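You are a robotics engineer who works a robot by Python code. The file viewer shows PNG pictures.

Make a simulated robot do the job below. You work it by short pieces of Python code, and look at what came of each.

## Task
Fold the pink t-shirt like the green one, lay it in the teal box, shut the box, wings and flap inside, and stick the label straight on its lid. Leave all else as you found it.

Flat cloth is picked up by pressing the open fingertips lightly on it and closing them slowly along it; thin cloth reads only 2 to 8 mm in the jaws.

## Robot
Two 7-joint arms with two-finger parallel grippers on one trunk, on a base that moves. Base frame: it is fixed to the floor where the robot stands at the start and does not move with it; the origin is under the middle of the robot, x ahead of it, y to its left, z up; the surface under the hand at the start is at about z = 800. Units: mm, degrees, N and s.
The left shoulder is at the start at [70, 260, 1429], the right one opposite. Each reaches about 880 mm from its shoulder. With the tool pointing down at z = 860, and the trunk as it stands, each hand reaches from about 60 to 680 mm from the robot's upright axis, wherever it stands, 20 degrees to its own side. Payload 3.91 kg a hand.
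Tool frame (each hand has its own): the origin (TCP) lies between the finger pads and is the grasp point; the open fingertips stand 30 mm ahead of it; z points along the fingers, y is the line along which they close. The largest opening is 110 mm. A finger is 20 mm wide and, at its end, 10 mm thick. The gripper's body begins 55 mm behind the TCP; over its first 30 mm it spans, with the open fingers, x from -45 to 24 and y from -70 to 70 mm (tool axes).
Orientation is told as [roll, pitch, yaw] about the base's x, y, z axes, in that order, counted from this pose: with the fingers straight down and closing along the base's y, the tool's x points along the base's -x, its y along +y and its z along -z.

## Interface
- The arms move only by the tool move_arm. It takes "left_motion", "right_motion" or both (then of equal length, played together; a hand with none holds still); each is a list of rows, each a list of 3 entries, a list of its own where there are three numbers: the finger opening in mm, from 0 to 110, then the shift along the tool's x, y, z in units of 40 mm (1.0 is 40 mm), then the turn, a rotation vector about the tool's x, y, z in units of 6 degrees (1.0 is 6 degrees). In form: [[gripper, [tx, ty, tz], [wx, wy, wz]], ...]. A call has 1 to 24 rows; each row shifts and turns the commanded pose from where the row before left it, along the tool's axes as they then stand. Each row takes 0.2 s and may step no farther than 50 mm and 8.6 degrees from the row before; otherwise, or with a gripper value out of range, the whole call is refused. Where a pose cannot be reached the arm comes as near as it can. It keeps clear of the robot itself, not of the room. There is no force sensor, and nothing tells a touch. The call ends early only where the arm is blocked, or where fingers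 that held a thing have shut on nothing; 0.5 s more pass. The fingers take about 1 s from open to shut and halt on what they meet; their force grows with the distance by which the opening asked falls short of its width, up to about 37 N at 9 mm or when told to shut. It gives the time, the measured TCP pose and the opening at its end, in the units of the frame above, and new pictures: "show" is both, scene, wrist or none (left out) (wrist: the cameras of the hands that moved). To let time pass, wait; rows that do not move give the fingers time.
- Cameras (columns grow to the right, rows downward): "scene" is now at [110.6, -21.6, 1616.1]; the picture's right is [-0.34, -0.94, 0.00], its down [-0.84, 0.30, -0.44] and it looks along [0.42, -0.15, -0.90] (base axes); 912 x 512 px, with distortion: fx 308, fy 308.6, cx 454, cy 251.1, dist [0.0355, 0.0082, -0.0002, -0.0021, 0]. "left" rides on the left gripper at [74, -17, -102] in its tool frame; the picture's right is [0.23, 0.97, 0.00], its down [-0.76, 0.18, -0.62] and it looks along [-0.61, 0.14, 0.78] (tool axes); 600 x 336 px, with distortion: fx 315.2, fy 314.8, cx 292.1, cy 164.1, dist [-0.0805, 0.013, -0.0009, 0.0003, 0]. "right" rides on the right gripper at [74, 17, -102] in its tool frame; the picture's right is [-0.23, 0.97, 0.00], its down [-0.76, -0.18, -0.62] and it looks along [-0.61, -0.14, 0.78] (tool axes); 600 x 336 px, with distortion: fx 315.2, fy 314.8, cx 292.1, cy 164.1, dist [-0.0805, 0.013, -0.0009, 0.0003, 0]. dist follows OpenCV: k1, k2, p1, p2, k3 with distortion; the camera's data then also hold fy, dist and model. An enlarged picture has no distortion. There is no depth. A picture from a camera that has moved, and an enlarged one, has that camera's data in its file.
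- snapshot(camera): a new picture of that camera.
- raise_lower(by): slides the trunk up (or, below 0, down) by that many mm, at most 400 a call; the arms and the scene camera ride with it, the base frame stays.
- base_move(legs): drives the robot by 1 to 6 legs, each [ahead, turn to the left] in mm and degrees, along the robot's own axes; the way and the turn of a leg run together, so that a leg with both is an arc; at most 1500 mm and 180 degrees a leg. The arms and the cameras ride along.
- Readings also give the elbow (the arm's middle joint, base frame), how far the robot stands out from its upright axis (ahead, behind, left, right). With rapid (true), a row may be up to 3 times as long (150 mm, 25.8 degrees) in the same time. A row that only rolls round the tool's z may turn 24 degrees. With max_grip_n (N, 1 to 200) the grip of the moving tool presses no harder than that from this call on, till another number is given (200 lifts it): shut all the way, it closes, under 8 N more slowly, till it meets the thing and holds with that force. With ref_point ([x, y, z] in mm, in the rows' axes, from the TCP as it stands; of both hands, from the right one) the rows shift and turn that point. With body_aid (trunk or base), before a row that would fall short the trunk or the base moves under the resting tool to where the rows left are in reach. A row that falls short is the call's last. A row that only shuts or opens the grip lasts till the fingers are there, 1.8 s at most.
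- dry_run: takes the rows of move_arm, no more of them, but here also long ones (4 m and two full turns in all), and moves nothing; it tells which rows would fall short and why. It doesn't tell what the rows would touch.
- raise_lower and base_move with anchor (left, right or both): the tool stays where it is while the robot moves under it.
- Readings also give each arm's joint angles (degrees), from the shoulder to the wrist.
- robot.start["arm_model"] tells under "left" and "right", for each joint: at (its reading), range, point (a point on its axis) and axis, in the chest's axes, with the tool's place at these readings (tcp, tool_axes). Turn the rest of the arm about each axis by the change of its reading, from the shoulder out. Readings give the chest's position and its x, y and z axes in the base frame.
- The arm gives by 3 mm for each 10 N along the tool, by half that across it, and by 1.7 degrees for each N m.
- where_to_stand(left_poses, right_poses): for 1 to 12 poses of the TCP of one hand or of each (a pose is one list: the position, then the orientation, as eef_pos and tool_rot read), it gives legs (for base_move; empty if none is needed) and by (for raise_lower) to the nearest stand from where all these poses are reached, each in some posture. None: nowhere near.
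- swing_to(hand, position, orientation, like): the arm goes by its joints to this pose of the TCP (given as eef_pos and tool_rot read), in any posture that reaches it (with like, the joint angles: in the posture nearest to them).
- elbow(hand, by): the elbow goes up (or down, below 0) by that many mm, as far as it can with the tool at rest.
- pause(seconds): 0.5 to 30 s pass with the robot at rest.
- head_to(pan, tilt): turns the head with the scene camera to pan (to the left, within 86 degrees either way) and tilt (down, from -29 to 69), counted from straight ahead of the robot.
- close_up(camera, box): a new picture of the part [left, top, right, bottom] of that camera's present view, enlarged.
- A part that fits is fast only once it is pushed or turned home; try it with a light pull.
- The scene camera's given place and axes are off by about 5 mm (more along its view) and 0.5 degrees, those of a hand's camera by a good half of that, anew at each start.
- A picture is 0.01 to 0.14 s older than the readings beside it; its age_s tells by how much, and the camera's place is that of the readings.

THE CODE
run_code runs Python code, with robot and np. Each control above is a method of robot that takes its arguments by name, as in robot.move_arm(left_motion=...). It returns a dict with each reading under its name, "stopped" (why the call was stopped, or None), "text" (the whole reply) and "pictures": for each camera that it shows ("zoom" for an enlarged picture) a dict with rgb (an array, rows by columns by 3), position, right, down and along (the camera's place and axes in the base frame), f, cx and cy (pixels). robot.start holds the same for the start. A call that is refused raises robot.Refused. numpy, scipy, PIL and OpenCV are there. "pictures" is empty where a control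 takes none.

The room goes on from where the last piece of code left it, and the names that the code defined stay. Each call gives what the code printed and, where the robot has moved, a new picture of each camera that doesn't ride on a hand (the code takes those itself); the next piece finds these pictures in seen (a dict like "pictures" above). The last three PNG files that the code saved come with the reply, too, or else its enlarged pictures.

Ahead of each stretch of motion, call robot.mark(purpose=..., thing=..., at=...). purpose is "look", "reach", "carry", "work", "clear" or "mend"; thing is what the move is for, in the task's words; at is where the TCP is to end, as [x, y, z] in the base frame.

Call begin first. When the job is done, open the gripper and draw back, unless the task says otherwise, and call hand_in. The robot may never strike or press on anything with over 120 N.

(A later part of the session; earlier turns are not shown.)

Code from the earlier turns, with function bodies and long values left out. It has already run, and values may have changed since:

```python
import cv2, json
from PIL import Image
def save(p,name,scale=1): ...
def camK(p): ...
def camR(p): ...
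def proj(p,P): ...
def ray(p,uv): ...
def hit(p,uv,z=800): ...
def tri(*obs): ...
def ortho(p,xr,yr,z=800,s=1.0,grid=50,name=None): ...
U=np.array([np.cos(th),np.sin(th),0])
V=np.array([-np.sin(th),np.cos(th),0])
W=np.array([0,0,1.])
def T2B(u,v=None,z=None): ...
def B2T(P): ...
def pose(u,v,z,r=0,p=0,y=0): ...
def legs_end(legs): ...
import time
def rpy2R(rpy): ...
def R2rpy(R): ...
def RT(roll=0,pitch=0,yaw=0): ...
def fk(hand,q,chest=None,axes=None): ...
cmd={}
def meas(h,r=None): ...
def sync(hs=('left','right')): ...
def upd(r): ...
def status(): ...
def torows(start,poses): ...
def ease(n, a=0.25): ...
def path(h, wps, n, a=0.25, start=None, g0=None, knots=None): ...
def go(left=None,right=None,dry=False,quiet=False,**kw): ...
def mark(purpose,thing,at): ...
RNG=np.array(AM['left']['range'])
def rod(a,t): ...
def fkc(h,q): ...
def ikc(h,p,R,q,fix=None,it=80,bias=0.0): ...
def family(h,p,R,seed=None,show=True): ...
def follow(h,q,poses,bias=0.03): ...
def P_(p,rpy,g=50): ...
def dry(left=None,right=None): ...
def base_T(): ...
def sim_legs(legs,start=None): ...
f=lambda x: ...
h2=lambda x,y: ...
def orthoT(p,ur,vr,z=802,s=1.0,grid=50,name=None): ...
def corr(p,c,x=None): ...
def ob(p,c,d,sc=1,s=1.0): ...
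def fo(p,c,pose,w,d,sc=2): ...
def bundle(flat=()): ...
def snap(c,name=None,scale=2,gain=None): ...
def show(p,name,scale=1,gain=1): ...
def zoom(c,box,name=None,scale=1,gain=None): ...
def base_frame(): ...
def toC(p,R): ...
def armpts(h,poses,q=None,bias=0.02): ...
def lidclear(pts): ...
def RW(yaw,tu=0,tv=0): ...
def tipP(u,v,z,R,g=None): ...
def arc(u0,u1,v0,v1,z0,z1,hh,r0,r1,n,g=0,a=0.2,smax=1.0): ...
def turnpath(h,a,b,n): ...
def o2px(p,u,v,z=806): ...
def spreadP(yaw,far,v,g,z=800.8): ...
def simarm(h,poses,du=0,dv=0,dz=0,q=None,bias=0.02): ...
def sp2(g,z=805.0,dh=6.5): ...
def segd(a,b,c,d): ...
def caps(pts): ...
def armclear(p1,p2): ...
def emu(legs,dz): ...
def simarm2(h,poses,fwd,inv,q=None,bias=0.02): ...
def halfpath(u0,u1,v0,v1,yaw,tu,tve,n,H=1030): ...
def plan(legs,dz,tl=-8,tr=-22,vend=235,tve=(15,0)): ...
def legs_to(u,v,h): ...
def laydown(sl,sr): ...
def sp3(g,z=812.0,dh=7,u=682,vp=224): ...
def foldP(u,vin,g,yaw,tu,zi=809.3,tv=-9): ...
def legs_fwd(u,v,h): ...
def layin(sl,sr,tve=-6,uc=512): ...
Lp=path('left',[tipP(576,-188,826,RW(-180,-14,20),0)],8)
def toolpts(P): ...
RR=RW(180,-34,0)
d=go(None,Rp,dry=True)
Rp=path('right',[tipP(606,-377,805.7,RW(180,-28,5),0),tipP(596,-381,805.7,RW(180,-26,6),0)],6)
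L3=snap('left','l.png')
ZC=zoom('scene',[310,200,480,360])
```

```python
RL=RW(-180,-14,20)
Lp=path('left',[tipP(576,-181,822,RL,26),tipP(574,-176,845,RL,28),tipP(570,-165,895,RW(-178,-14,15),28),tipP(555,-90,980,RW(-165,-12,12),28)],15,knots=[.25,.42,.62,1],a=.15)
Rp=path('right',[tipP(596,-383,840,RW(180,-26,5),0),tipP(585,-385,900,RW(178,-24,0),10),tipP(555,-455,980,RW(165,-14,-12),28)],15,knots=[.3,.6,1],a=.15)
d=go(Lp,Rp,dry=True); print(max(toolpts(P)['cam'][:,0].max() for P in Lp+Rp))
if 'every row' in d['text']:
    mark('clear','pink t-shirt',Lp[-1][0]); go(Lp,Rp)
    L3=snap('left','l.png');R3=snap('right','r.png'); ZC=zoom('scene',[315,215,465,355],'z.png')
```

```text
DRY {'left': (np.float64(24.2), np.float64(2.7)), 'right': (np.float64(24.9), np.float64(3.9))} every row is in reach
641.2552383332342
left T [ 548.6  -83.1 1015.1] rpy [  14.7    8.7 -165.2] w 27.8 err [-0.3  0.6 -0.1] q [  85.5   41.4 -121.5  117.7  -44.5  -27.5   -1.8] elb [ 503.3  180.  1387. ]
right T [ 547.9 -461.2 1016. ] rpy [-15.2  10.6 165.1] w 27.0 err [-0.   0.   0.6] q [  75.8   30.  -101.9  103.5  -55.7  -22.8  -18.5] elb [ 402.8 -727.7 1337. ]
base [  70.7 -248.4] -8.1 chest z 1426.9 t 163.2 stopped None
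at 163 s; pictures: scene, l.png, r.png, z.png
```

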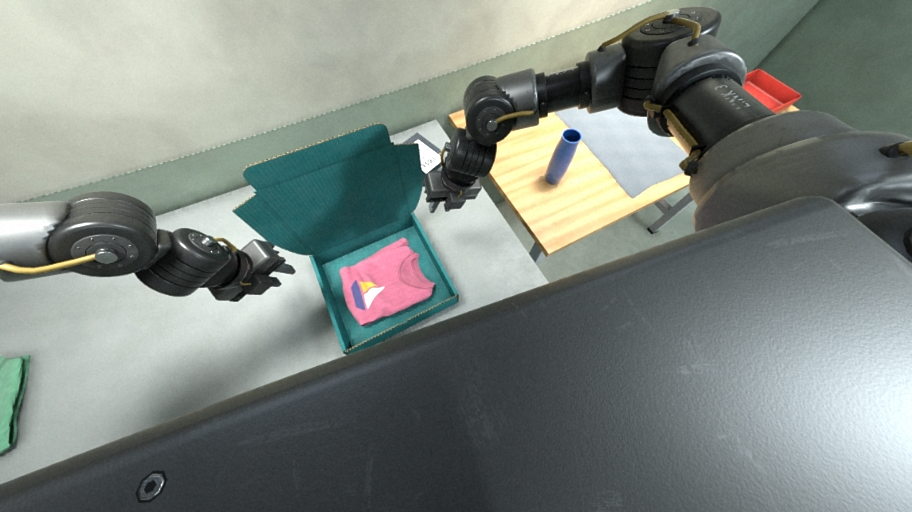

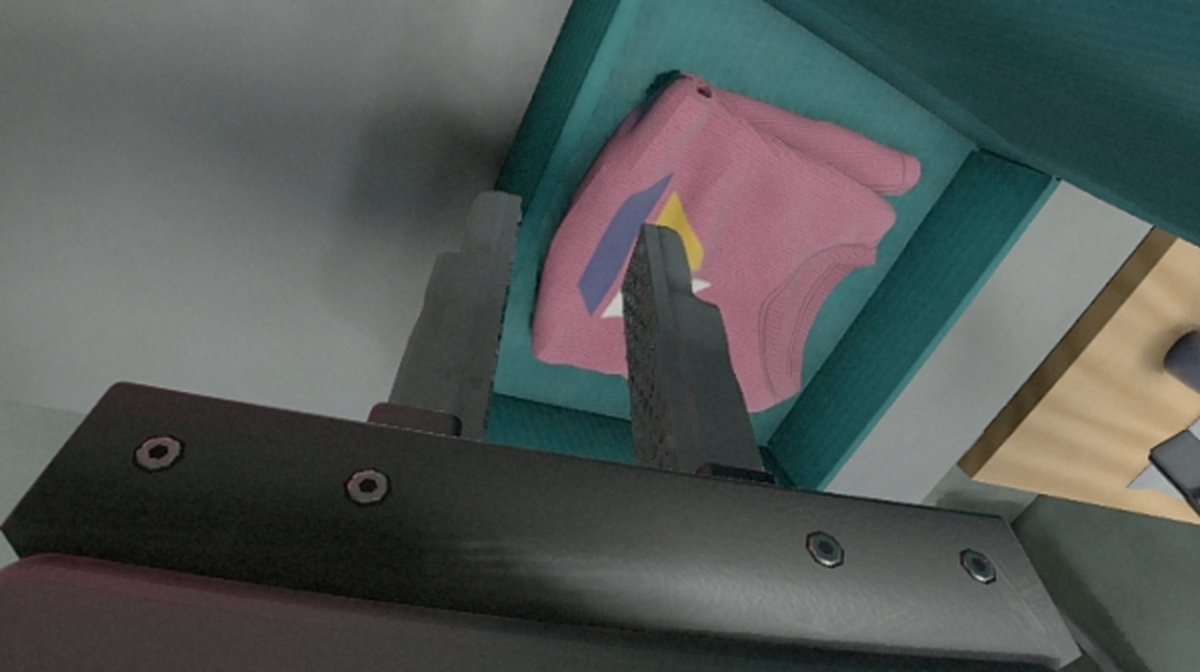

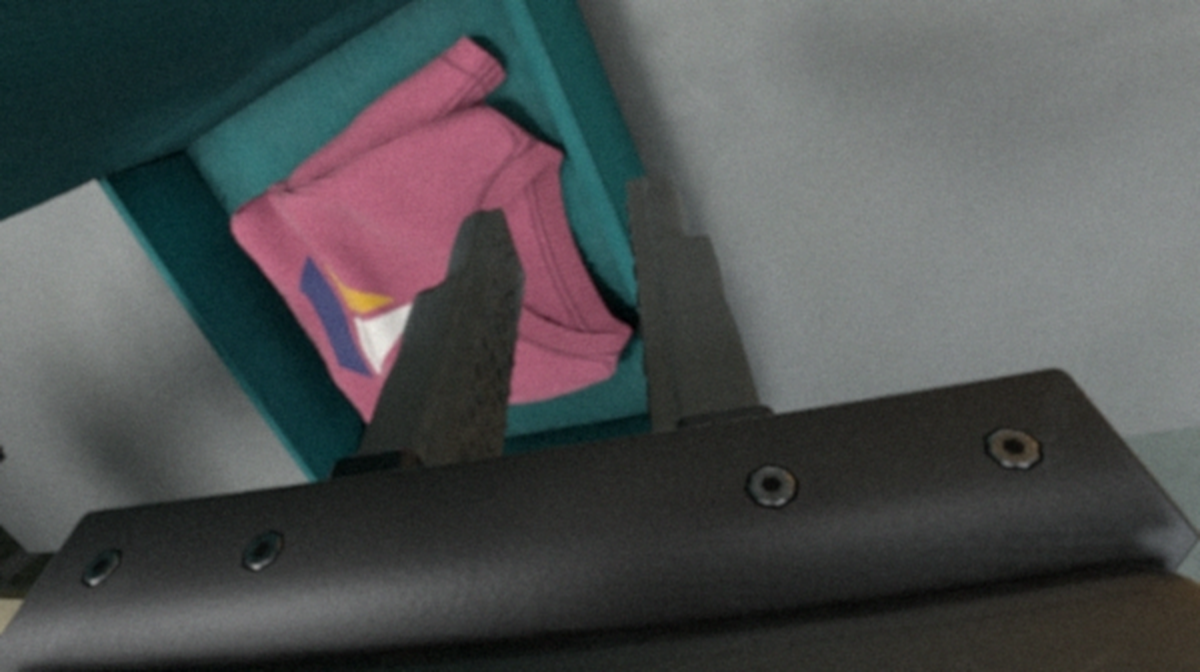

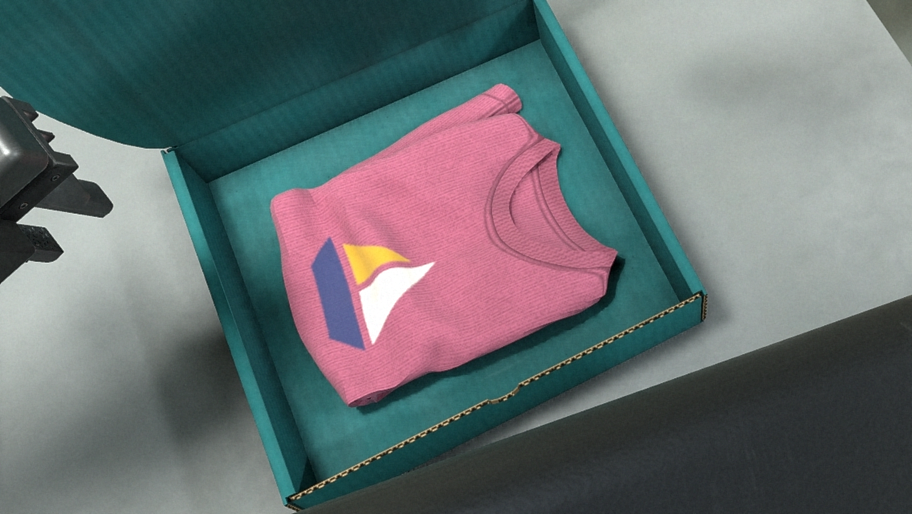

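```python
for n,a,b,c in [('collarN',(617,253),None,(633,328)),('collarF',(560,146),(876,263),(563,151)),('shF',(520,114),(896,210),(490,106)),('hemF',(502,84),(918,160),(468,37)),('sail tip',(435,262),(712,285),None),('hull far',(330,237),(672,172),(309,257)),('hull near',(364,350),(592,317),(371,375)),('foldF',(272,203),(680,80),(231,218)),('foldN',(350,405),(535,358),None),('shN',(602,298),None,(612,376))]:
    o=[(ZC,a)]+([(L3,h2(*b))] if b else [])+([(R3,h2(*c))] if c else [])
    X,e=tri(*o); print(n,B2T(X),e)
orthoT(ZC,(370,670),(-430,-120),822,2.5,20,'o.png');
```

```text
collarN [ 448.2 -381.1  814.9] [1.2, 1.2]
collarF [ 553.4 -383.4  807.6] [2.8, 2.5, 1.1]
shF [ 589.7 -363.2  816.1] [2.3, 2.6, 1.6]
hemF [ 624.2 -363.4  807.9] [0.9, 1.4, 0.6]
sail tip [ 503.8 -259.5  821.3] [1.4, 1.4]
hull far [ 556.7 -198.2  821.6] [0.5, 0.6, 0.7]
hull near [ 465.  -191.6  825.7] [2.2, 2.0, 1.9]
foldF [ 598.8 -170.9  833.3] [2.1, 1.8, 0.6]
foldN [ 430.8 -169.1  830.7] [1.0, 1.0]
shN [ 421.6 -356.   816.7] [1.3, 1.3]
at 163 s; pictures: o.png
```

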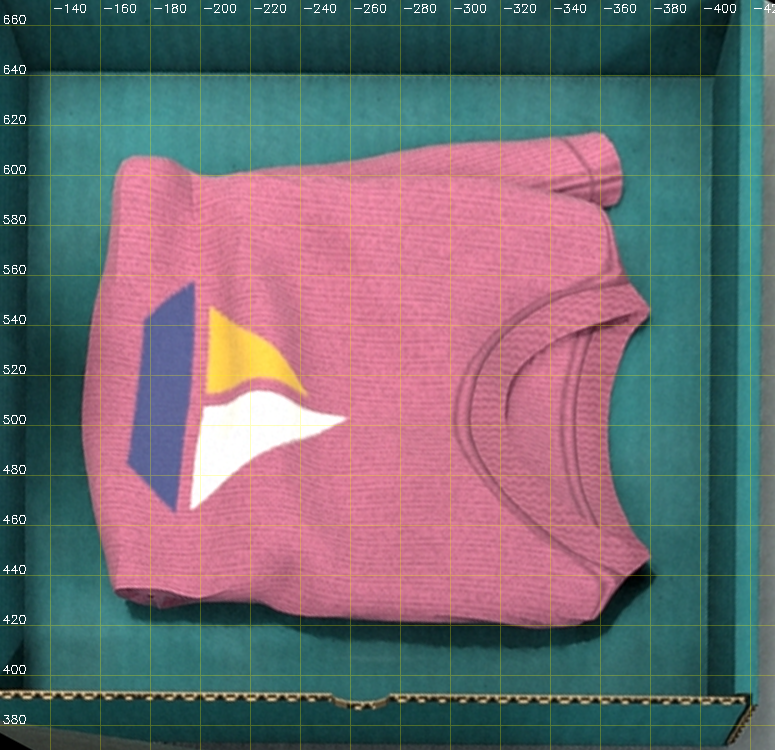

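```python
ZD=zoom('scene',[220,110,440,275],'z.png')
def orthoV(p,u,vr,zr,s=2,grid=20,name=None):
    zs=zr[1]-np.arange(int((zr[1]-zr[0])*s))/s; vs=vr[1]-np.arange(int((vr[1]-vr[0])*s))/s
    A,Bv=np.meshgrid(zs,vs,indexing='ij')
    uv=proj(p,A[...,None]*W+Bv[...,None]*V+u*U).astype(np.float32)
    im=cv2.remap(p['rgb'],uv[...,0],uv[...,1],cv2.INTER_CUBIC); im=(255*(im/255.)**.65).astype(np.uint8); ov=im.copy()
    xs=range(int(np.ceil(zr[0]/grid))*grid,int(zr[1]),grid); ys=range(int(np.ceil(vr[0]/grid))*grid,int(vr[1]),grid)
    for x in xs: v=int(round((zr[1]-x)*s)); cv2.line(ov,(0,v),(im.shape[1],v),(255,255,0),1)
    for y in ys: k=int(round((vr[1]-y)*s)); cv2.line(ov,(k,0),(k,im.shape[0]),(255,255,0),1)
    im=cv2.addWeighted(ov,0.15,im,0.85,0)
    for x in xs: v=int(round((zr[1]-x)*s)); cv2.putText(im,str(x),(2,v-2),0,0.4,(255,255,255),1)
    for y in ys: k=int(round((vr[1]-y)*s)); cv2.putText(im,str(y),(k+2,12),0,0.4,(255,255,255),1)
    if name: Image.fromarray(im).save(name)
    return im
orthoV(ZD,654,(-490,-50),(820,1220),2.6,20,'o.png');
```

```text
at 163 s; pictures: z.png, o.png
```

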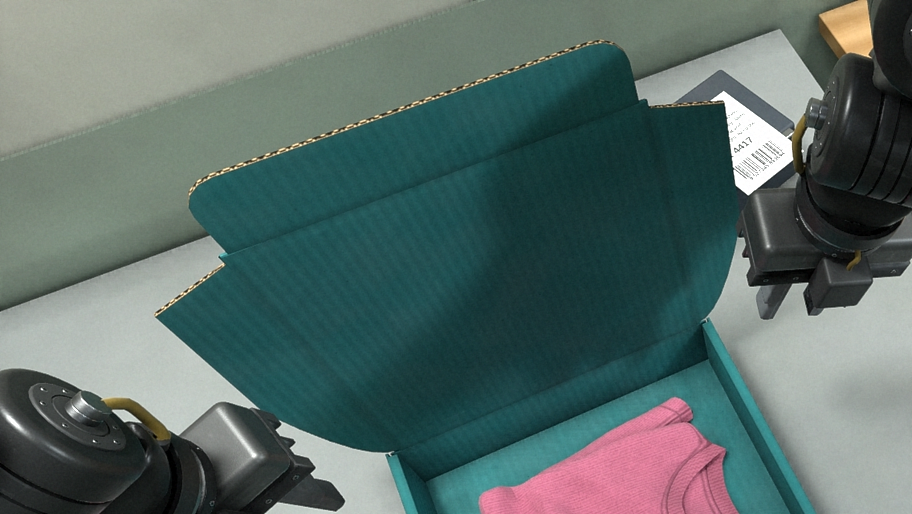

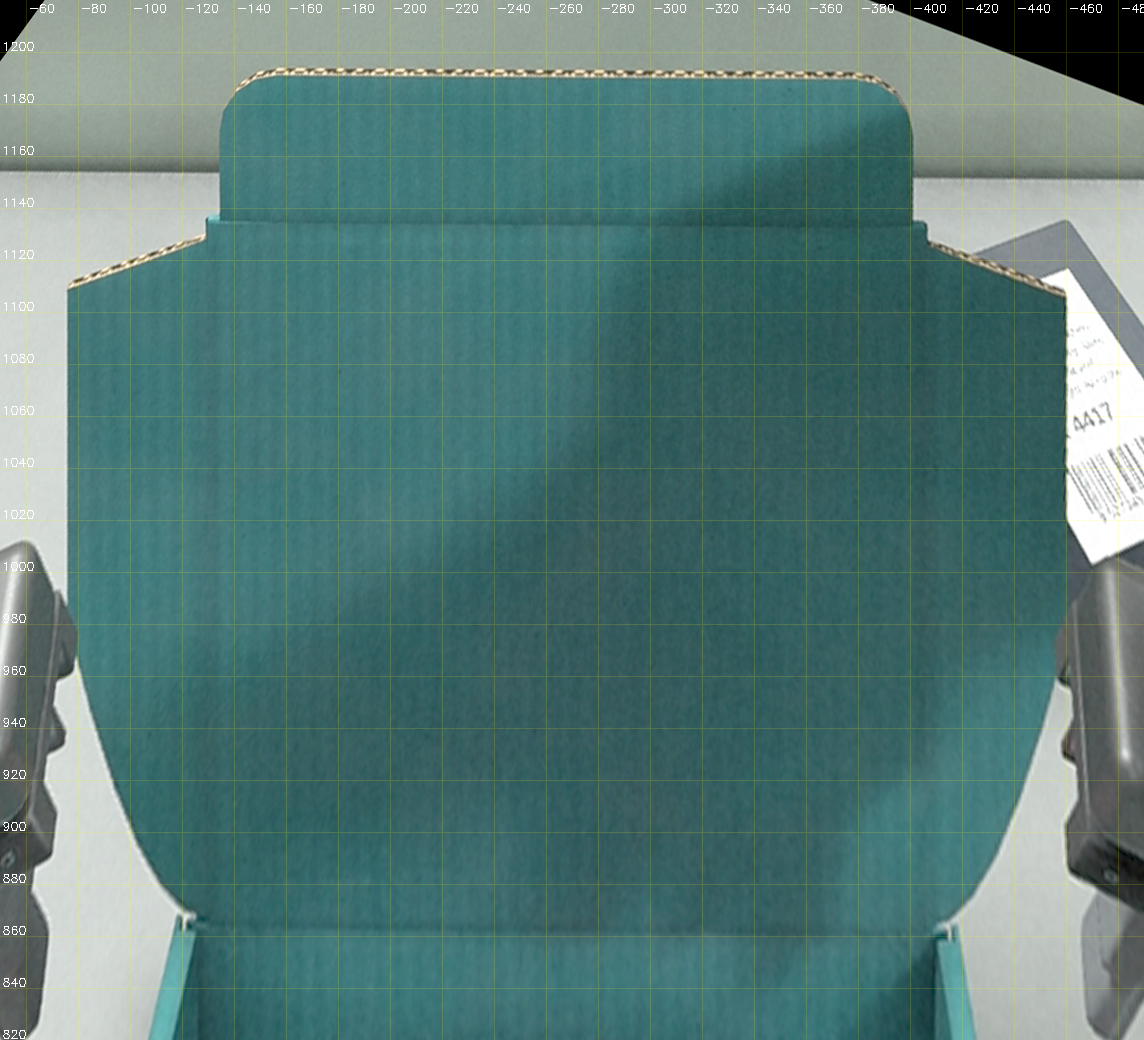

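```python
HG=np.array([654.5,860.]); VC={'left':-131.,'right':-405.}; SG={'left':1,'right':-1}
def lidax(th):
    t=np.radians(th); return -np.cos(t)*U+np.sin(t)*W, -np.sin(t)*U-np.cos(t)*W
def wingP(h,th,phi,g,back=0,gam=40,r=205,w=35):
    er,en=lidax(th); f=np.radians(phi); ew=np.cos(f)*SG[h]*V+np.sin(f)*en; c=np.radians(gam)
    z=-np.cos(c)*er-np.sin(c)*ew; x=np.sin(c)*er-np.cos(c)*ew; R=np.array([x,np.cross(z,x),z]).T
    tip=T2B(HG[0],VC[h],HG[1])+r*er+w*ew-back*z
    return (tip-30*z,R,g)
def toolcloud(P,h):
    p,R=P[:2]; g=(P[2] if len(P)>2 and P[2] else 0); cy=-17 if h=='left' else 17
    G=lambda xs,ys,zs:[(x,y,z) for x in xs for y in ys for z in zs]
    pts=G((-24,0,24),np.linspace(-68,68,7),(-55,-75,-95))+G((-45,),(-22,0,22),(-55,-80,-105))+G((58,75,92),(cy-17,cy,cy+17),(-88,-120))+G((40,),(cy/2,),(-125,))
    fing=G((-10,10),(g/2+1,g/2+10,-g/2-1,-g/2-10),(30,10))+G((-11,11),(g/2+1,g/2+17,-g/2-1,-g/2-17),(-10,-30,-50))
    return B2T(np.array(pts)@R.T+p),B2T(np.array(fing)@R.T+p)
LIDPOLY=np.array([(-125,862),(-101,903),(-76,980),(-76,1110),(-130,1130),(-134,1191),(-401,1191),(-406,1130),(-460,1108),(-460,980),(-435,903),(-410,862)],np.float32)
def liddist(X):
    out=[]
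    for x in X:
        d=max(0,-cv2.pointPolygonTest(LIDPOLY,(float(x[1]),float(x[2])),True)); out.append(np.hypot(d,x[0]-HG[0]))
    return round(min(out))
APP={}
for h,yaw in(('left',-215),('right',215)):
    s=SG[h]
    APP[h]=path(h,[tipP(575,VC[h]+s*85,1085,RW(yaw,-8,s*25),40),wingP(h,90,0,40,62)],20,knots=[.5,1],a=.15)
    print(h,[min(liddist(c) for c in toolcloud(P,h)) for P in APP[h]])
def wingseq(h):
    return [wingP(h,90,0,40,0)]+[wingP(h,90,f,0) for f in(20,40,60,80,100,115)]+[wingP(h,t,97+max(0,t-60)*.6,0) for t in(80,70,60,50,40,34,28)]
go(APP['left'],APP['right'],dry=True)
dry(APP['left'][1::2]+wingseq('left'),APP['right'][1::2]+wingseq('right'))
for h in('left','right'):
    o=armpts(h,APP[h]+wingseq(h))
    for q,e,p in o[19::2]+o[-1:]: print(h,np.round(q),round(e),p[3],p[5])
```

```text
left [50, 54, 63, 75, 87, 85, 83, 80, 76, 71, 64, 56, 48, 39, 31, 25, 20, 20, 24, 26]
right [60, 63, 71, 82, 88, 86, 83, 80, 76, 71, 64, 56, 48, 39, 31, 25, 20, 21, 24, 27]
DRY {'left': (np.float64(18.2), np.float64(5.9)), 'right': (np.float64(17.6), np.float64(5.9))} every row is in reach
left hand would fall short: row 17, 18, 19, 20, 21, 22, 23, 24 (row 17: the arm would meet the other arm; short by 4.0 mm and 4.0 degrees; another posture of the arm reaches the last pose; with body_aid the robot looks for a place from which the rows are in reach)
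right hand would fall short: row 17, 18, 19, 20, 21, 22, 23, 24 (row 17: the arm would meet the other arm; short by 7.0 mm and 8.0 degrees; another posture of the arm reaches the last pose; with body_aid the robot looks for a place from which the rows are in reach)
left [  86.   56. -100.   93.  -47.   24. -129.] 0 [ 450.3  254.9 1403.8] [ 654.5   85.3 1280.9]
left [  74.   56.  -95.  105.  -36.   -1. -109.] 0 [ 439.7  258.5 1360.3] [ 594.2   34.8 1233.4]
left [ 71.  51. -94. 123. -43. -47. -62.] 0 [ 459.2  229.9 1338. ] [ 501.8  -42.7 1233.5]
left [  95.    8. -129.  119.  -82.  -44.   47.] 0 [ 552.1  -30.6 1441.8] [ 480.9 -161.6 1233.6]
left [  97.  -16. -147.  120.  -84.  -37.   86.] 7 [ 513.5 -172.4 1444.4] [ 431.7 -190.2 1204.5]
left [  94.  -23. -147.  123.  -84.  -34.   88.] 108 [ 489.2 -215.2 1425.6] [ 387.9 -209.8 1192.7]
left [  84.  -23. -147.  112.  -84.  -34.   85.] 193 [ 483.9 -214.4 1366.6] [ 374.9 -232.7 1137.8]
left [  17.  -23. -136.    2.  -84. -115.   64.] 67 [ 227.7 -181.5 1095.6] [ 261.4 -215.5  846.1]
left [  17.  -23. -136.    2.  -84. -115.   64.] 67 [ 227.7 -181.5 1095.6] [ 261.4 -215.5  846.1]
right [  89.   29. -106.   70.  -48.   37. -137.] 0 [ 416.3 -726.5 1412.2] [ 654.6 -621.2 1281. ]
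right [  78.   34.  -96.   87.  -41.    9. -116.] 0 [ 391.  -750.2 1354.7] [ 594.2 -570.7 1233.6]
right [ 72.  34. -91. 109. -43. -36. -74.] 0 [ 383.4 -747.9 1323.6] [ 501.8 -493.1 1233.6]
right [  85.    6. -109.  104.  -81.  -49.   13.] 0 [ 470.2 -583.9 1383.1] [ 480.9 -374.3 1233.6]
right [  94.  -16. -136.  109.  -83.  -46.   61.] 0 [ 471.4 -446.3 1429.5] [ 425.4 -347.5 1198.9]
right [  89.  -23. -147.  113.  -84.  -55.   69.] 77 [ 460.  -406.4 1395.4] [ 377.8 -361.8 1159. ]
right [  61.   -2. -147.   99.  -29. -115.   -1.] 50 [ 416.7 -534.9 1220.2] [ 286.  -383.3  991.9]
right [  46.   -8. -147.   70.  -43. -115.   16.] 77 [ 356.5 -488.1 1150. ] [ 283.2 -361.9  893.2]
right [  46.   -8. -147.   70.  -43. -115.   16.] 77 [ 356.5 -488.1 1150. ] [ 283.2 -361.9  893.2]
at 163 s; pictures: scene
```

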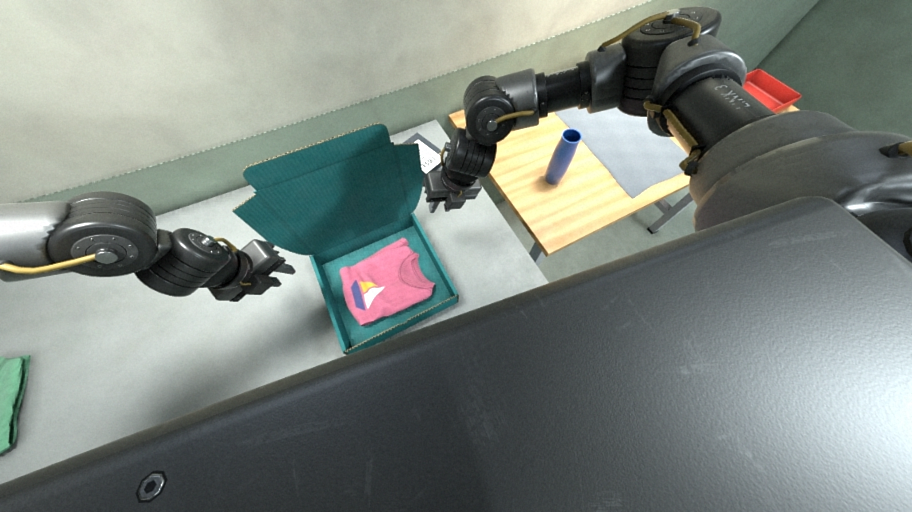

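```python
def manifold(h,p,R,seeds=None):
    out=[]
    S=[[30,20,0,80,0,-70,0],[30,20,0,80,0,-70,120],[30,20,0,80,0,-70,-120],[70,30,0,90,-60,0,0],[70,30,0,90,-60,0,150],[70,30,0,90,-60,0,-150]]
    for j3 in range(-140,61,10):
        for s in S:
            s=list(s);s[2]=j3
            q,e=ikc(h,p,R,s,fix=2,it=30)
            if e<1 and not any(np.abs(q-o).max()<3 for o in out): out.append(q)
    return out
def margin(q): return np.minimum(q-RNG[:,0],RNG[:,1]-q).min()
def dp(h,poses,inv=None):
    Ms=[manifold(h,*toC(*(inv(P) if inv else P)[:2])) for P in poses]
    if not all(Ms): return None,[len(m) for m in Ms]
    pen=lambda q: 0.02*max(0,25-margin(q))**2*5
    cost=[pen(q) for q in Ms[0]]; back=[]
    for k in range(1,len(Ms)):
        C=np.array([[cost[i]+np.sum((a-b)**2)/50+pen(b) for i,a in enumerate(Ms[k-1])] for b in Ms[k]])
        back.append(C.argmin(1)); cost=C.min(1)
    j=int(np.argmin(cost)); tot=cost[j]; seq=[Ms[-1][j]]
    for k in range(len(back)-1,-1,-1): j=back[k][j]; seq.append(Ms[k][j])
    return seq[::-1],tot
def wingkeys(h,fm=103): return [wingP(h,90,f,0) for f in(0,25,50,75,fm)]+[wingP(h,t,97,0) for t in(70,50,28)]
t0=time.time()
for legs,dz in(([[0,0]],0),([[0,8]],0),([[-70,8]],-100)):
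    fwd,inv,st=emu(legs,dz); print(st,dz)
    for h in('left','right'):
        seq,c=dp(h,wingkeys(h),inv); print(h,c)
        if seq:
            for q in seq: print('   ',np.round(q),round(margin(q)),np.round(fkc(h,q)[0][3]))
print(time.time()-t0)
```

```text
(np.float64(70.69824287498376), np.float64(-248.42714918943503), np.float64(-8.1)) 0
left 1654.450448479953
    [  90.   48. -120.   92.  -27.   23. -122.] 27 [341. 525. -13.]
    [  89.   54. -120.  109.  -21.   -5. -100.] 27 [313. 552. -18.]
    [  88.   51. -120.  121.  -22.  -35.  -74.] 23 [327. 539. -26.]
    [  96.   30. -130.  125.  -46.  -55.  -14.] 17 [409. 430.  15.]
    [ 102.   -0. -140.  118.  -71.  -39.   53.] 7 [445. 238.  53.]
    [-13. -11. -30. 127.  60. -38. 142.] 12 [  14.  172. -365.]
    [-31. -11. -20. 113.  27.   2. 169.] 3 [ -98.  177. -330.]
    [-27. -17.   0.  80.   2.  51. 172.] 0 [ -68.  147. -335.]
right 1470.4038916810935
    [  89.   24. -120.   71.  -29.   37. -126.] 27 [ 426. -389.  -21.]
    [  90.   32. -120.   92.  -21.    7. -101.] 27 [ 404. -439.  -16.]
    [  90.   32. -120.  106.  -22.  -22.  -77.] 27 [ 405. -437.  -18.]
    [  91.   21. -120.  112.  -39.  -45.  -36.] 27 [ 433. -371.  -10.]
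    [  98.   -5. -130.  105.  -65.  -38.   26.] 17 [ 444. -206.   35.]
    [-10. -16. -30. 119.  44. -43. 144.] 7 [  34. -141. -359.]
    [-26. -12. -20. 109.  12.  -3. 166.] 6 [ -67. -171. -343.]
    [-22. -16.   0.  76. -18.  45. 161.] 7 [ -39. -157. -349.]
(np.float64(70.69824287498376), np.float64(-248.42714918943503), np.float64(-0.09999999999999964)) 0
left 1528.0272401758189
    [  90.   35. -120.   83.  -27.   28. -121.] 27 [394. 457. -15.]
    [  90.   42. -120.  102.  -21.   -1.  -99.] 27 [370. 492. -17.]
    [  89.   39. -120.  114.  -23.  -30.  -73.] 27 [379. 480. -21.]
    [  91.   25. -120.  118.  -48.  -51.  -24.] 26 [424. 396. -11.]
    [  98.   -2. -130.  110.  -74.  -39.   40.] 10 [447. 225.  30.]
    [-12. -16. -30. 122.  52. -38. 142.] 7 [  20.  138. -356.]
    [-29. -14. -20. 110.  19.   1. 165.] 7 [ -84.  158. -332.]
    [-25. -18.   0.  77.  -9.  49. 164.] 5 [ -53.  143. -340.]
right 1549.8630702564376
    [  90.   37. -120.   82.  -28.   31. -125.] 27 [ 387. -468.  -15.]
    [  90.   45. -120.  101.  -21.    2. -102.] 27 [ 358. -507.  -16.]
    [  89.   44. -120.  114.  -22.  -27.  -77.] 27 [ 362. -502.  -21.]
    [  90.   31. -120.  119.  -43.  -50.  -32.] 25 [ 408. -431.  -14.]
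    [  97.    3. -130.  112.  -73.  -42.   37.] 11 [ 448. -256.   28.]
    [-15. -20. -20. 124.  40. -41. 142.] 3 [   7. -123. -348.]
    [-31. -17. -10. 112.   7.  -1. 166.] 6 [ -89. -144. -325.]
    [-25. -15.   0.  79.  -7.  48. 168.] 4 [ -58. -163. -344.]
(np.float64(0.9340906463477694), np.float64(-243.4263925773713), np.float64(-0.09999999999999964)) -100
left 2230.3804436314567
    [  95.   29. -110.   67.  -44.   40. -127.] 37 [414. 419.  22.]
    [  91.   39. -100.   91.  -42.    9. -100.] 42 [382. 476.   3.]
    [ 86.  39. -90. 105. -50. -19. -72.] 34 [381. 476. -23.]
    [ 81.  28. -80. 109. -77. -41. -34.] 7 [414. 413. -50.]
    [  35.   -4.  -20.  106.  -40. -111. -111.] 4 [ 312.  220. -290.]
    [  31.   13.  -40.  123.  -64. -104.  -70.] 11 [ 282.  325. -308.]
    [-20. -21. -20. 121.  22. -18. 153.] 2 [ -21.  112. -337.]
    [-23. -17. -10.  97.   3.  28. 167.] 5 [ -45.  142. -342.]
right 2243.48549761876
    [  95.   31. -110.   64.  -48.   43. -133.] 36 [ 409. -430.   21.]
    [  86.   43.  -90.   88.  -49.   10. -107.] 35 [ 368. -494.  -20.]
    [ 80.  44. -80. 104. -55. -18. -79.] 29 [ 361. -499.  -48.]
    [ 74.  33. -70. 109. -79. -42. -42.] 5 [ 393. -443.  -79.]
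    [  33.   -6.  -10.  108.  -47. -111. -115.] 4 [ 301. -214. -297.]
    [  26.   14.  -30.  126.  -70. -100.  -72.] 14 [ 259. -337. -320.]
    [-20. -22. -10. 124.  11. -22. 157.] 1 [ -23. -110. -336.]
    [-24. -19.   0.  99.  -7.  26. 167.] 4 [ -47. -139. -340.]
82.75735068321228
at 163 s; pictures: none, as the robot has not moved
```

```python
for gam,r_,w_ in((15,232,30),(22,225,32)):
    kw=dict(gam=gam,r=r_,w=w_)
    AP={h:path(h,[tipP(570,VC[h]+SG[h]*70,1100,RW(-SG[h]*215,-8,SG[h]*14),40),wingP(h,90,0,40,55,**kw)],20,knots=[.5,1],a=.15) for h in VC}
    WS={h:[wingP(h,90,0,40,0,**kw)]+[wingP(h,90,f,0,**kw) for f in(25,50,75,100,125,100)]+[wingP(h,t,97,0,**kw) for t in(80,70,60,50,40,32,25)] for h in VC}
    print(gam,[min(liddist(c) for c in toolcloud(P,'left')) for P in AP['left']+WS['left'][:1]],[liddist(toolcloud(P,'left')[0]) for P in WS['left'][:7]])
    dry(AP['left'][1::2]+WS['left'],AP['right'][1::2]+WS['right'])
    for h in VC:
        o=armpts(h,AP[h]+WS[h])
        for q,e,p in o[20::2]+o[-1:]: print(h,np.round(q),round(e),p[3],p[5])
```

```text
15 [49, 51, 58, 69, 81, 80, 77, 76, 73, 67, 61, 54, 46, 38, 33, 31, 31, 31, 34, 35, 21] [31, 31, 30, 29, 17, 2, 17]
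left hand would fall short: row 20, 21, 22, 23, 24 (row 20: joint 3, 5 at its end (1 is at the shoulder); short by 27.0 mm and 6.0 degrees; another posture of the arm reaches the last pose; with body_aid the robot looks for a place from which the rows are in reach)
right hand would fall short: row 21, 22, 23, 24 (row 21: joint 2, 3, 5 at its end (1 is at the shoulder); short by 44.0 mm and 10.0 degrees; another posture of the arm reaches the last pose; with body_aid the robot looks for a place from which the rows are in reach)
left [  95.   38. -109.   94.  -60.    9. -114.] 0 [ 516.9  157.3 1443.6] [ 654.6  -44.  1304.5]
left [  92.   38. -104.  109.  -66.  -12.  -52.] 0 [ 516.9  158.2 1431.6] [ 588.   -75.  1304.5]
left [  94.   25. -106.  108.  -78.  -16.   12.] 0 [ 544.8   74.4 1443. ] [ 569.  -146.  1304.5]
left [  97.   24. -111.  109.  -74.  -15.   12.] 0 [ 544.8   70.1 1457.1] [ 569.  -146.  1304.5]
left [  98.    2. -135.  134.  -82.  -45.   64.] 0 [ 546.3  -68.4 1460.1] [ 421.5 -141.6 1248.2]
left [  93.  -23. -147.  131.  -84.  -38.   93.] 73 [ 489.1 -215.2 1418.5] [ 361.5 -185.3 1200.8]
left [  83.  -23. -147.  119.  -84.  -36.   88.] 151 [ 482.1 -214.2 1357.4] [ 347.3 -213.2 1142.1]
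left [  78.  -23. -147.  112.  -84.  -37.   85.] 179 [ 475.1 -213.1 1329. ] [ 342.2 -228.6 1113. ]
right [  95.   14. -113.   72.  -58.   21. -126.] 0 [ 459.1 -636.3 1449.1] [ 654.6 -491.9 1304.5]
right [  91.   19. -102.   91.  -64.   -5.  -67.] 0 [ 448.8 -665.9 1427.1] [ 588.  -460.8 1304.5]
right [  91.    9. -101.   90.  -77.  -14.   -7.] 0 [ 469.6 -600.2 1426.4] [ 569.  -389.8 1304.5]
right [  93.    8. -105.   90.  -74.  -12.   -6.] 0 [ 470.  -597.3 1439.2] [ 569.  -389.8 1304.5]
right [  92.    5. -118.  120.  -79.  -45.   28.] 0 [ 473.6 -579.3 1423.8] [ 421.5 -394.3 1248.2]
right [  91.  -23. -147.  124.  -84.  -55.   75.] 46 [ 460.7 -406.5 1404.2] [ 345.6 -382.1 1178.8]
right [  78.  -23. -147.  110.  -84.  -57.   67.] 124 [ 448.3 -404.7 1332.6] [ 332.8 -350.2 1112.9]
right [  70.  -23. -147.   98.  -84.  -61.   61.] 149 [ 430.6 -402.2 1284.3] [ 327.5 -326.2 1064.8]
22 [49, 51, 59, 70, 83, 80, 78, 77, 73, 67, 61, 53, 45, 36, 29, 25, 25, 26, 29, 31, 21] [33, 33, 33, 32, 29, 1, 29]
left hand would fall short: row 19, 20, 21, 22, 23, 24 (row 19: joint 3, 5 at its end (1 is at the shoulder); short by 3.0 mm and 1.0 degrees; another posture of the arm reaches the last pose; with body_aid the robot looks for a place from which the rows are in reach)
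right hand would fall short: row 20, 21, 22, 23, 24 (row 20: joint 2, 3, 5 at its end (1 is at the shoulder); short by 19.0 mm and 4.0 degrees; another posture of the arm reaches the last pose; with body_aid the robot looks for a place from which the rows are in reach)
left [  91.   43. -106.   94.  -55.   10. -118.] 0 [ 503.4  184.1 1423.7] [ 654.5  -16.5 1288.9]
left [  88.   43. -101.  114.  -61.  -20.  -55.] 0 [ 501.6  186.5 1409.3] [ 566.9  -57.4 1288.9]
left [  92.   23. -107.  113.  -81.  -25.   19.] 0 [ 547.2   63.8 1432. ] [ 541.9 -150.8 1289. ]
left [  98.   21. -116.  113.  -73.  -23.   20.] 0 [ 547.5   51.8 1462.9] [ 541.9 -150.8 1289. ]
left [  98.  -12. -147.  133.  -84.  -48.   83.] 3 [ 522.9 -151.1 1450.6] [ 403.9 -145.8 1226.1]
left [  92.  -23. -147.  128.  -84.  -36.   91.] 94 [ 488.9 -215.1 1413.3] [ 366.4 -194.6 1191.7]
left [  82.  -23. -147.  115.  -84.  -36.   87.] 172 [ 481.  -214.  1352.1] [ 353.1 -222.6 1132.8]
left [  76.  -23. -147.  107.  -84.  -37.   83.] 199 [ 472.7 -212.8 1321.4] [ 348.4 -238.9 1101.4]
right [  92.   18. -111.   72.  -54.   23. -129.] 0 [ 450.7 -661.3 1430.9] [ 654.6 -519.3 1289. ]
right [ 87.  24. -99.  97. -59. -12. -69.] 0 [ 433.  -697.5 1404.2] [ 567.  -478.5 1289. ]
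right [  89.    9. -101.   95.  -78.  -24.   -2.] 0 [ 468.5 -603.7 1411.3] [ 542.  -385.1 1289. ]
right [  93.    8. -109.   97.  -71.  -21.    0.] 0 [ 470.3 -595.9 1439.5] [ 542.  -385.1 1289. ]
right [  92.   -3. -127.  121.  -82.  -52.   43.] 0 [ 478.2 -531.7 1424.4] [ 401.1 -391.  1224.3]
right [  89.  -23. -147.  120.  -84.  -55.   73.] 67 [ 459.9 -406.4 1395. ] [ 351.9 -374.  1167.2]
right [  75.  -23. -147.  104.  -84.  -59.   64.] 143 [ 442.6 -403.9 1314.5] [ 339.4 -337.9 1091.9]
right [  54.   -2. -147.   95.  -36. -115.    6.] 51 [ 390.7 -531.2 1184.7] [ 250.  -385.7  963.1]
at 163 s; pictures: scene
```

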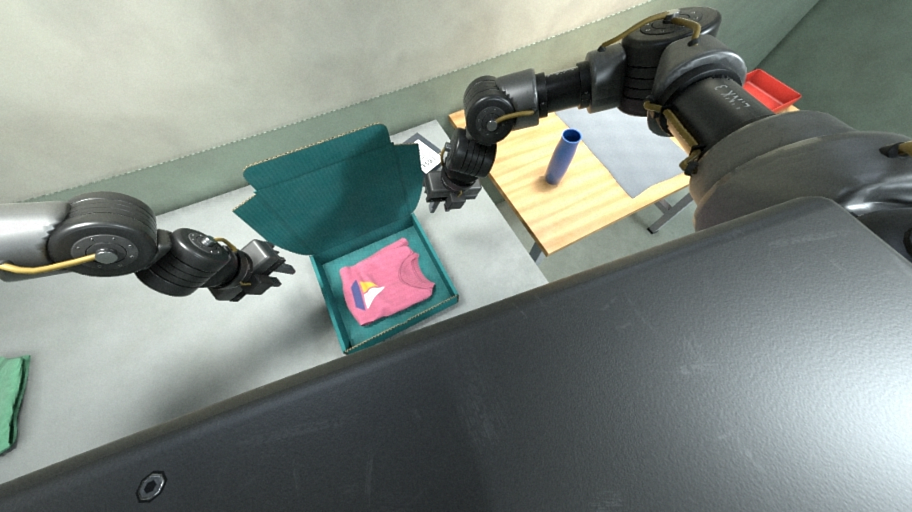

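```python
KW={'left':dict(gam=40,r=203,w=36),'right':dict(gam=15,r=232,w=30)}
def appr(h,st=None):
    kw=KW[h]; return path(h,[tipP(573,VC[h]+SG[h]*(85 if h=='left' else 70),1092,RW(-SG[h]*215,-8,SG[h]*kw['gam']*.65),40),wingP(h,90,0,40,58,**kw)],20,knots=[.5,1],a=.15,start=st)
for legs in([[0,0]],[[0,8]],[[-40,8]],[[-80,8]]):
    fwd,inv,st=emu(legs,0); print(np.round(st))
    AP={h:appr(h,fwd(cmd[h])) for h in VC}
    Ls=[wingP('left',90,0,40,0,**KW['left'])]*7+[wingP('left',90,f,0,**KW['left']) for f in(25,50,75,95,105,115,122)]
    Rs=[wingP('right',90,f,0,**KW['right']) for f in(0,25,50,75,100,118,95)]+[wingP('right',90,95,30,60,**KW['right'])]+[tipP(672,-330,1210,RW(180,0,0),0),tipP(668,-330,1178,RW(180,0,0),0),tipP(625,-330,1170,RW(180,0,0),0),tipP(617,-330,1110,RW(180,-10,0),0),tipP(590,-350,1150,RW(180,-10,0),0),tipP(590,-400,1150,RW(180,-10,-10),0)]
    dry([inv(P) for P in AP['left'][1::2]+Ls],[inv(P) for P in AP['right'][1::2]+Rs])
```

```text
[  71. -248.   -8.]
every row is in reach
[  71. -248.   -0.]
every row is in reach
[  31. -246.   -0.]
every row is in reach
[  -9. -243.   -0.]
every row is in reach
at 163 s; pictures: scene
```

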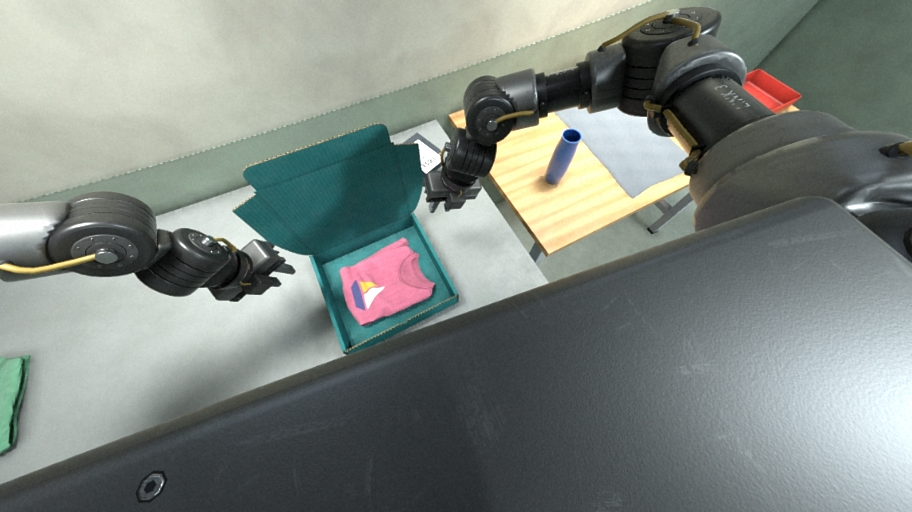

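```python
print(HG,VC,SG,KW)
status()
s=snap('scene','s.png')
```

```text
[654.5 860. ] {'left': -131.0, 'right': -405.0} {'left': 1, 'right': -1} {'left': {'gam': 40, 'r': 203, 'w': 36}, 'right': {'gam': 15, 'r': 232, 'w': 30}}
left T [ 548.6  -83.1 1015.1] rpy [  14.7    8.7 -165.2] w 27.8 err [-0.3  0.6 -0.1] q [  85.5   41.4 -121.5  117.7  -44.5  -27.5   -1.8] elb [ 503.3  180.  1387. ]
right T [ 547.9 -461.2 1016. ] rpy [-15.2  10.6 165.1] w 27.0 err [-0.   0.   0.6] q [  75.8   30.  -101.9  103.5  -55.7  -22.8  -18.5] elb [ 402.8 -727.7 1337. ]
base [  70.7 -248.4] -8.1 chest z 1426.9 t 163.2 stopped None
at 163 s; pictures: s.png
```

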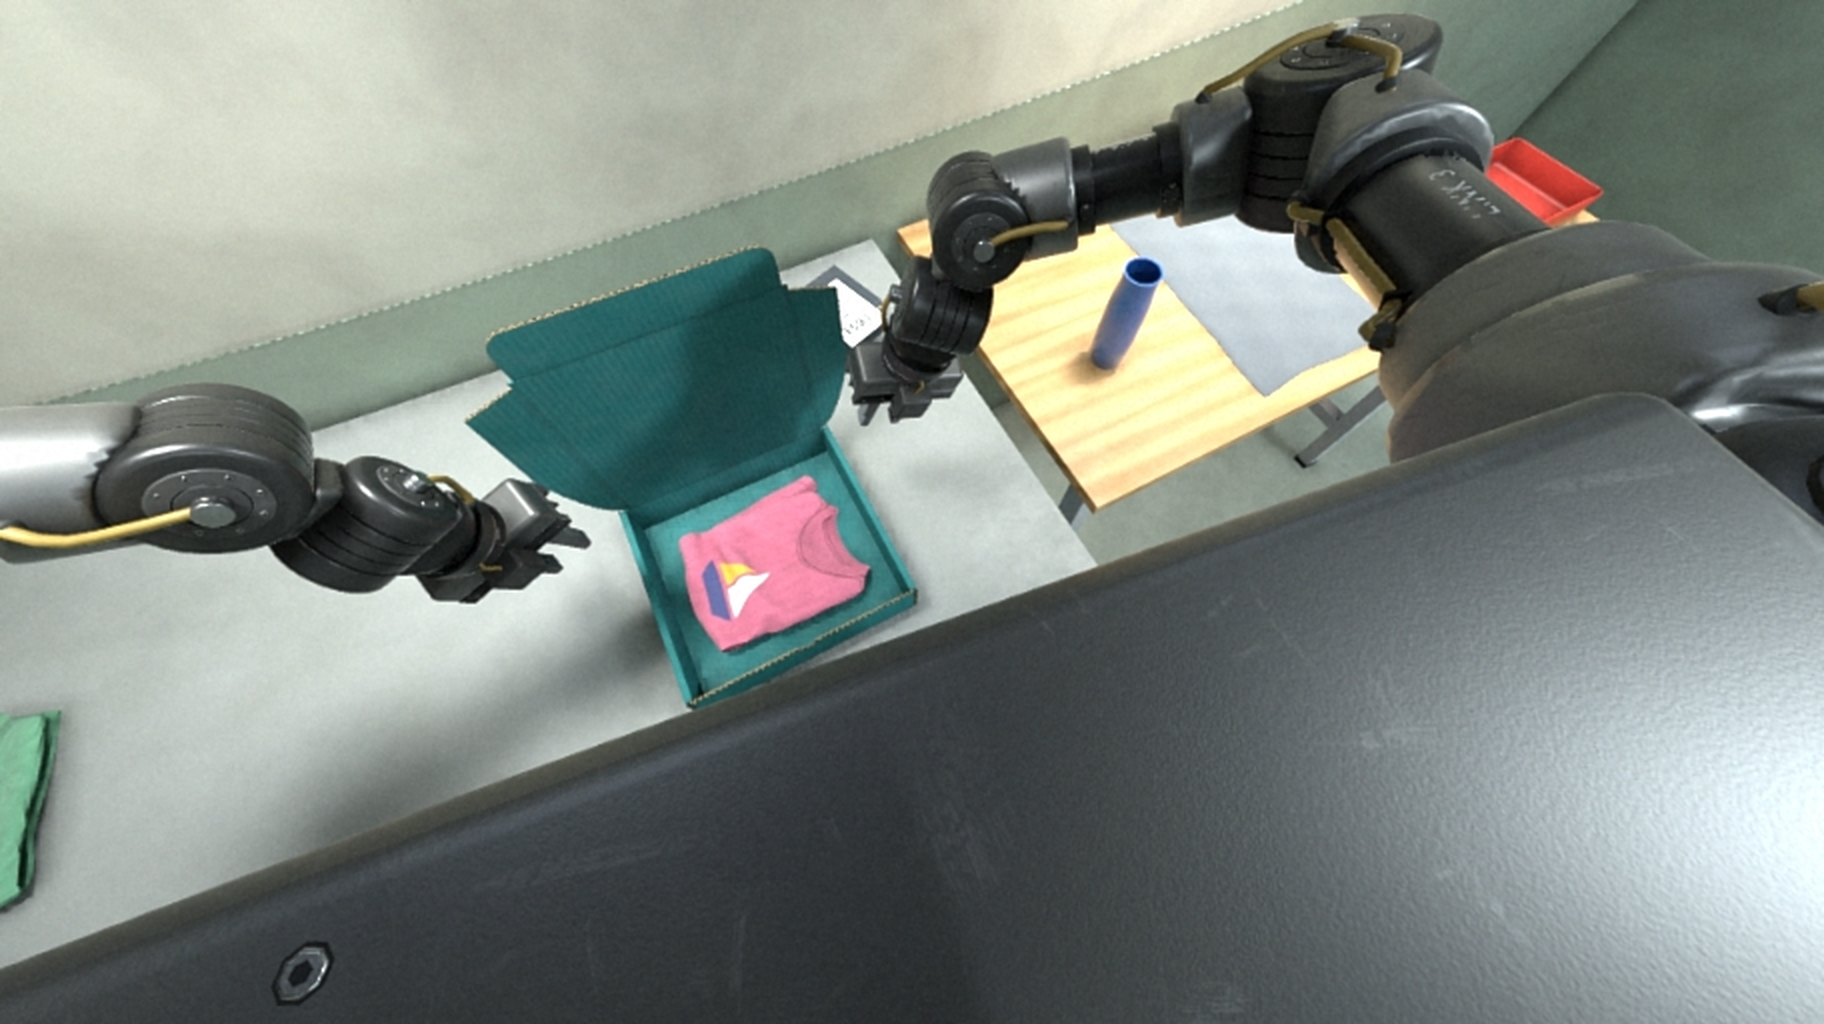

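```python
AP={h:appr(h) for h in VC}
d=go(AP['left'],AP['right'],dry=True)
if 'every row' in d['text']:
    mark('reach','wings of the teal box',AP['right'][-1][0])
    go(AP['left'],AP['right'])
    l=snap('left','l.png'); r_=snap('right','r.png')
```

```text
DRY {'left': (np.float64(20.1), np.float64(5.9)), 'right': (np.float64(14.9), np.float64(6.0))} every row is in reach
left T [ 654.5  -38.6 1130.6] rpy [-0.  40.  90.1] w 40.7 err [ 0.  -0.2  0.2] q [  98.1   53.2 -123.    94.3  -30.1   27.5 -122.2] elb [ 459.7  244.6 1444. ]
right T [ 654.7 -457.6 1178. ] rpy [  0.1  14.8 -89.8] w 38.9 err [0.2 0.1 1. ] q [ 100.9   16.3 -111.4   74.8  -62.5   23.9 -125.8] elb [ 450.3 -649.8 1485. ]
base [  70.7 -248.4] -8.1 chest z 1426.2 t 167.7 stopped None
at 168 s; pictures: scene, l.png, r.png
```

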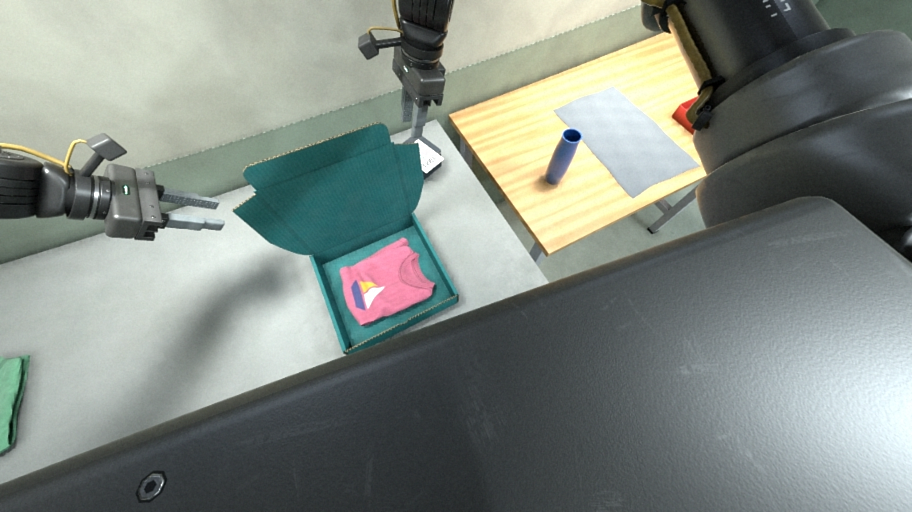

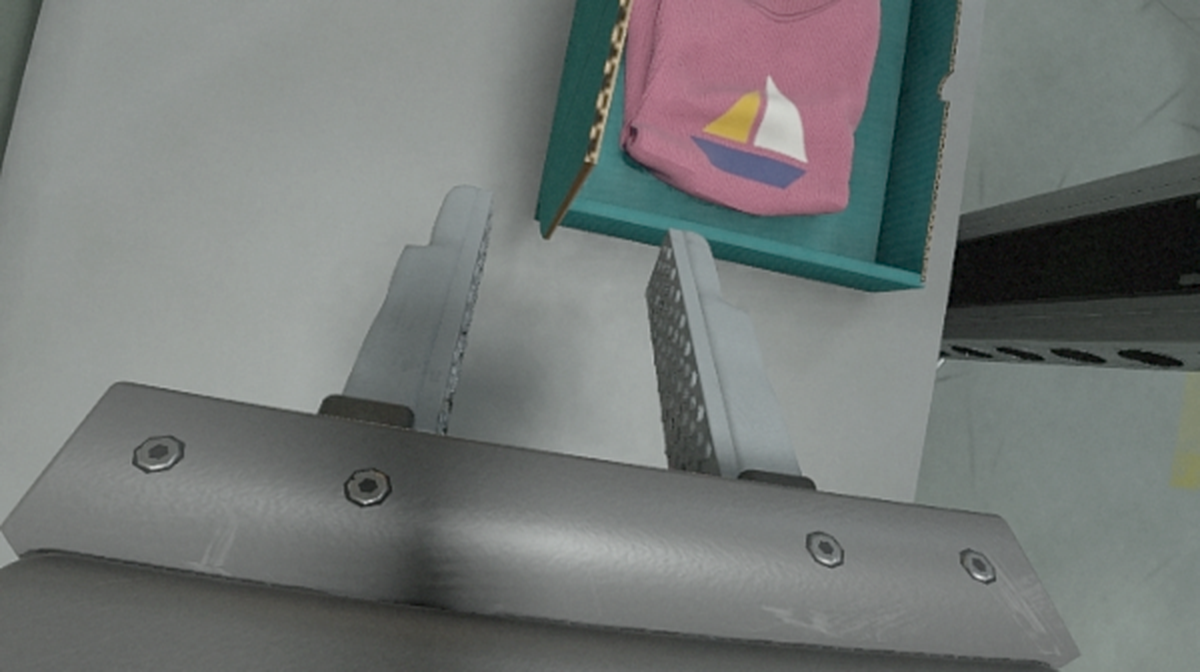

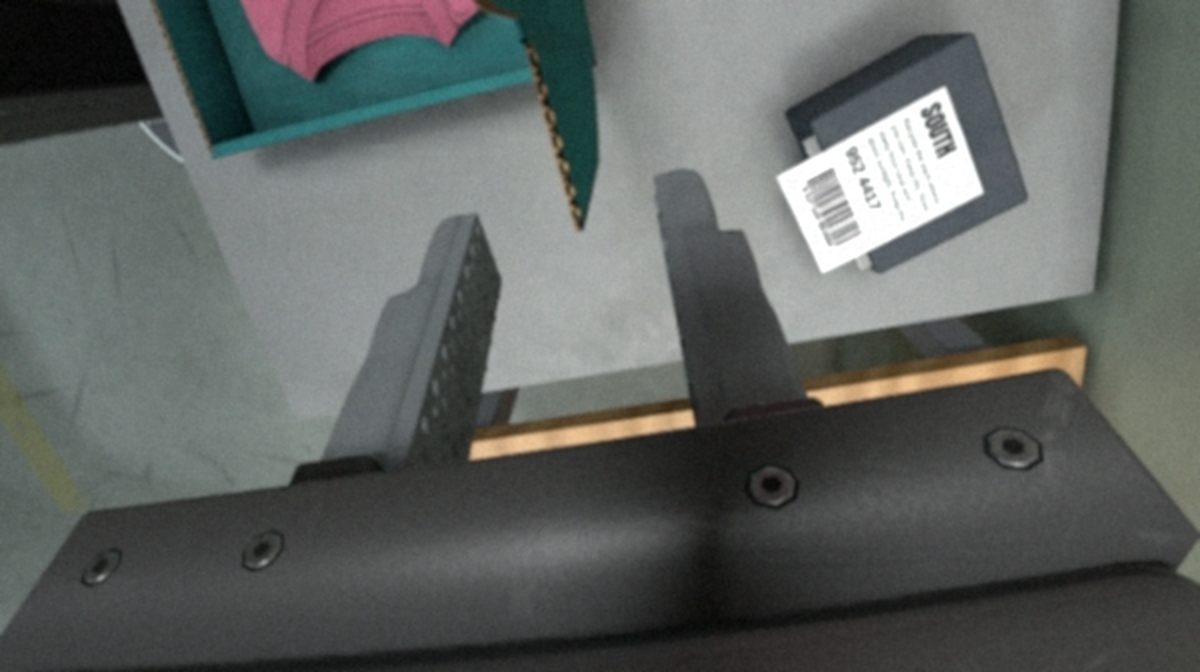

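```python
s=snap('scene')
LABr1=zoom('right',[370,0,540,150],'lab_r.png')
LABs1=zoom('scene',[395,120,470,195],'lab_s.png')
def sT(p,X): return proj(p,T2B(*X))
print('left corner', B2T(tri((l,h2(546,237)),(s,(233.5,210)))[0]) if isinstance(tri((l,h2(546,237)),(s,(233.5,210))),tuple) else B2T(tri((l,h2(546,237)),(s,(233.5,210)))))
print(B2T(hit(l,h2(546,237),1108)),B2T(hit(l,h2(591,162),1128)))
print(B2T(hit(r_,h2(580,230),1108)),B2T(hit(r_,h2(531,40),1128)))
```

```text
left corner [ 665.   -67.  1093.7]
[ 662.4  -58.2 1108. ] [ 657.   -72.8 1128. ]
[ 652.8 -461.2 1108. ] [ 653.9 -407.5 1128. ]
at 168 s; pictures: lab_r.png, lab_s.png
```

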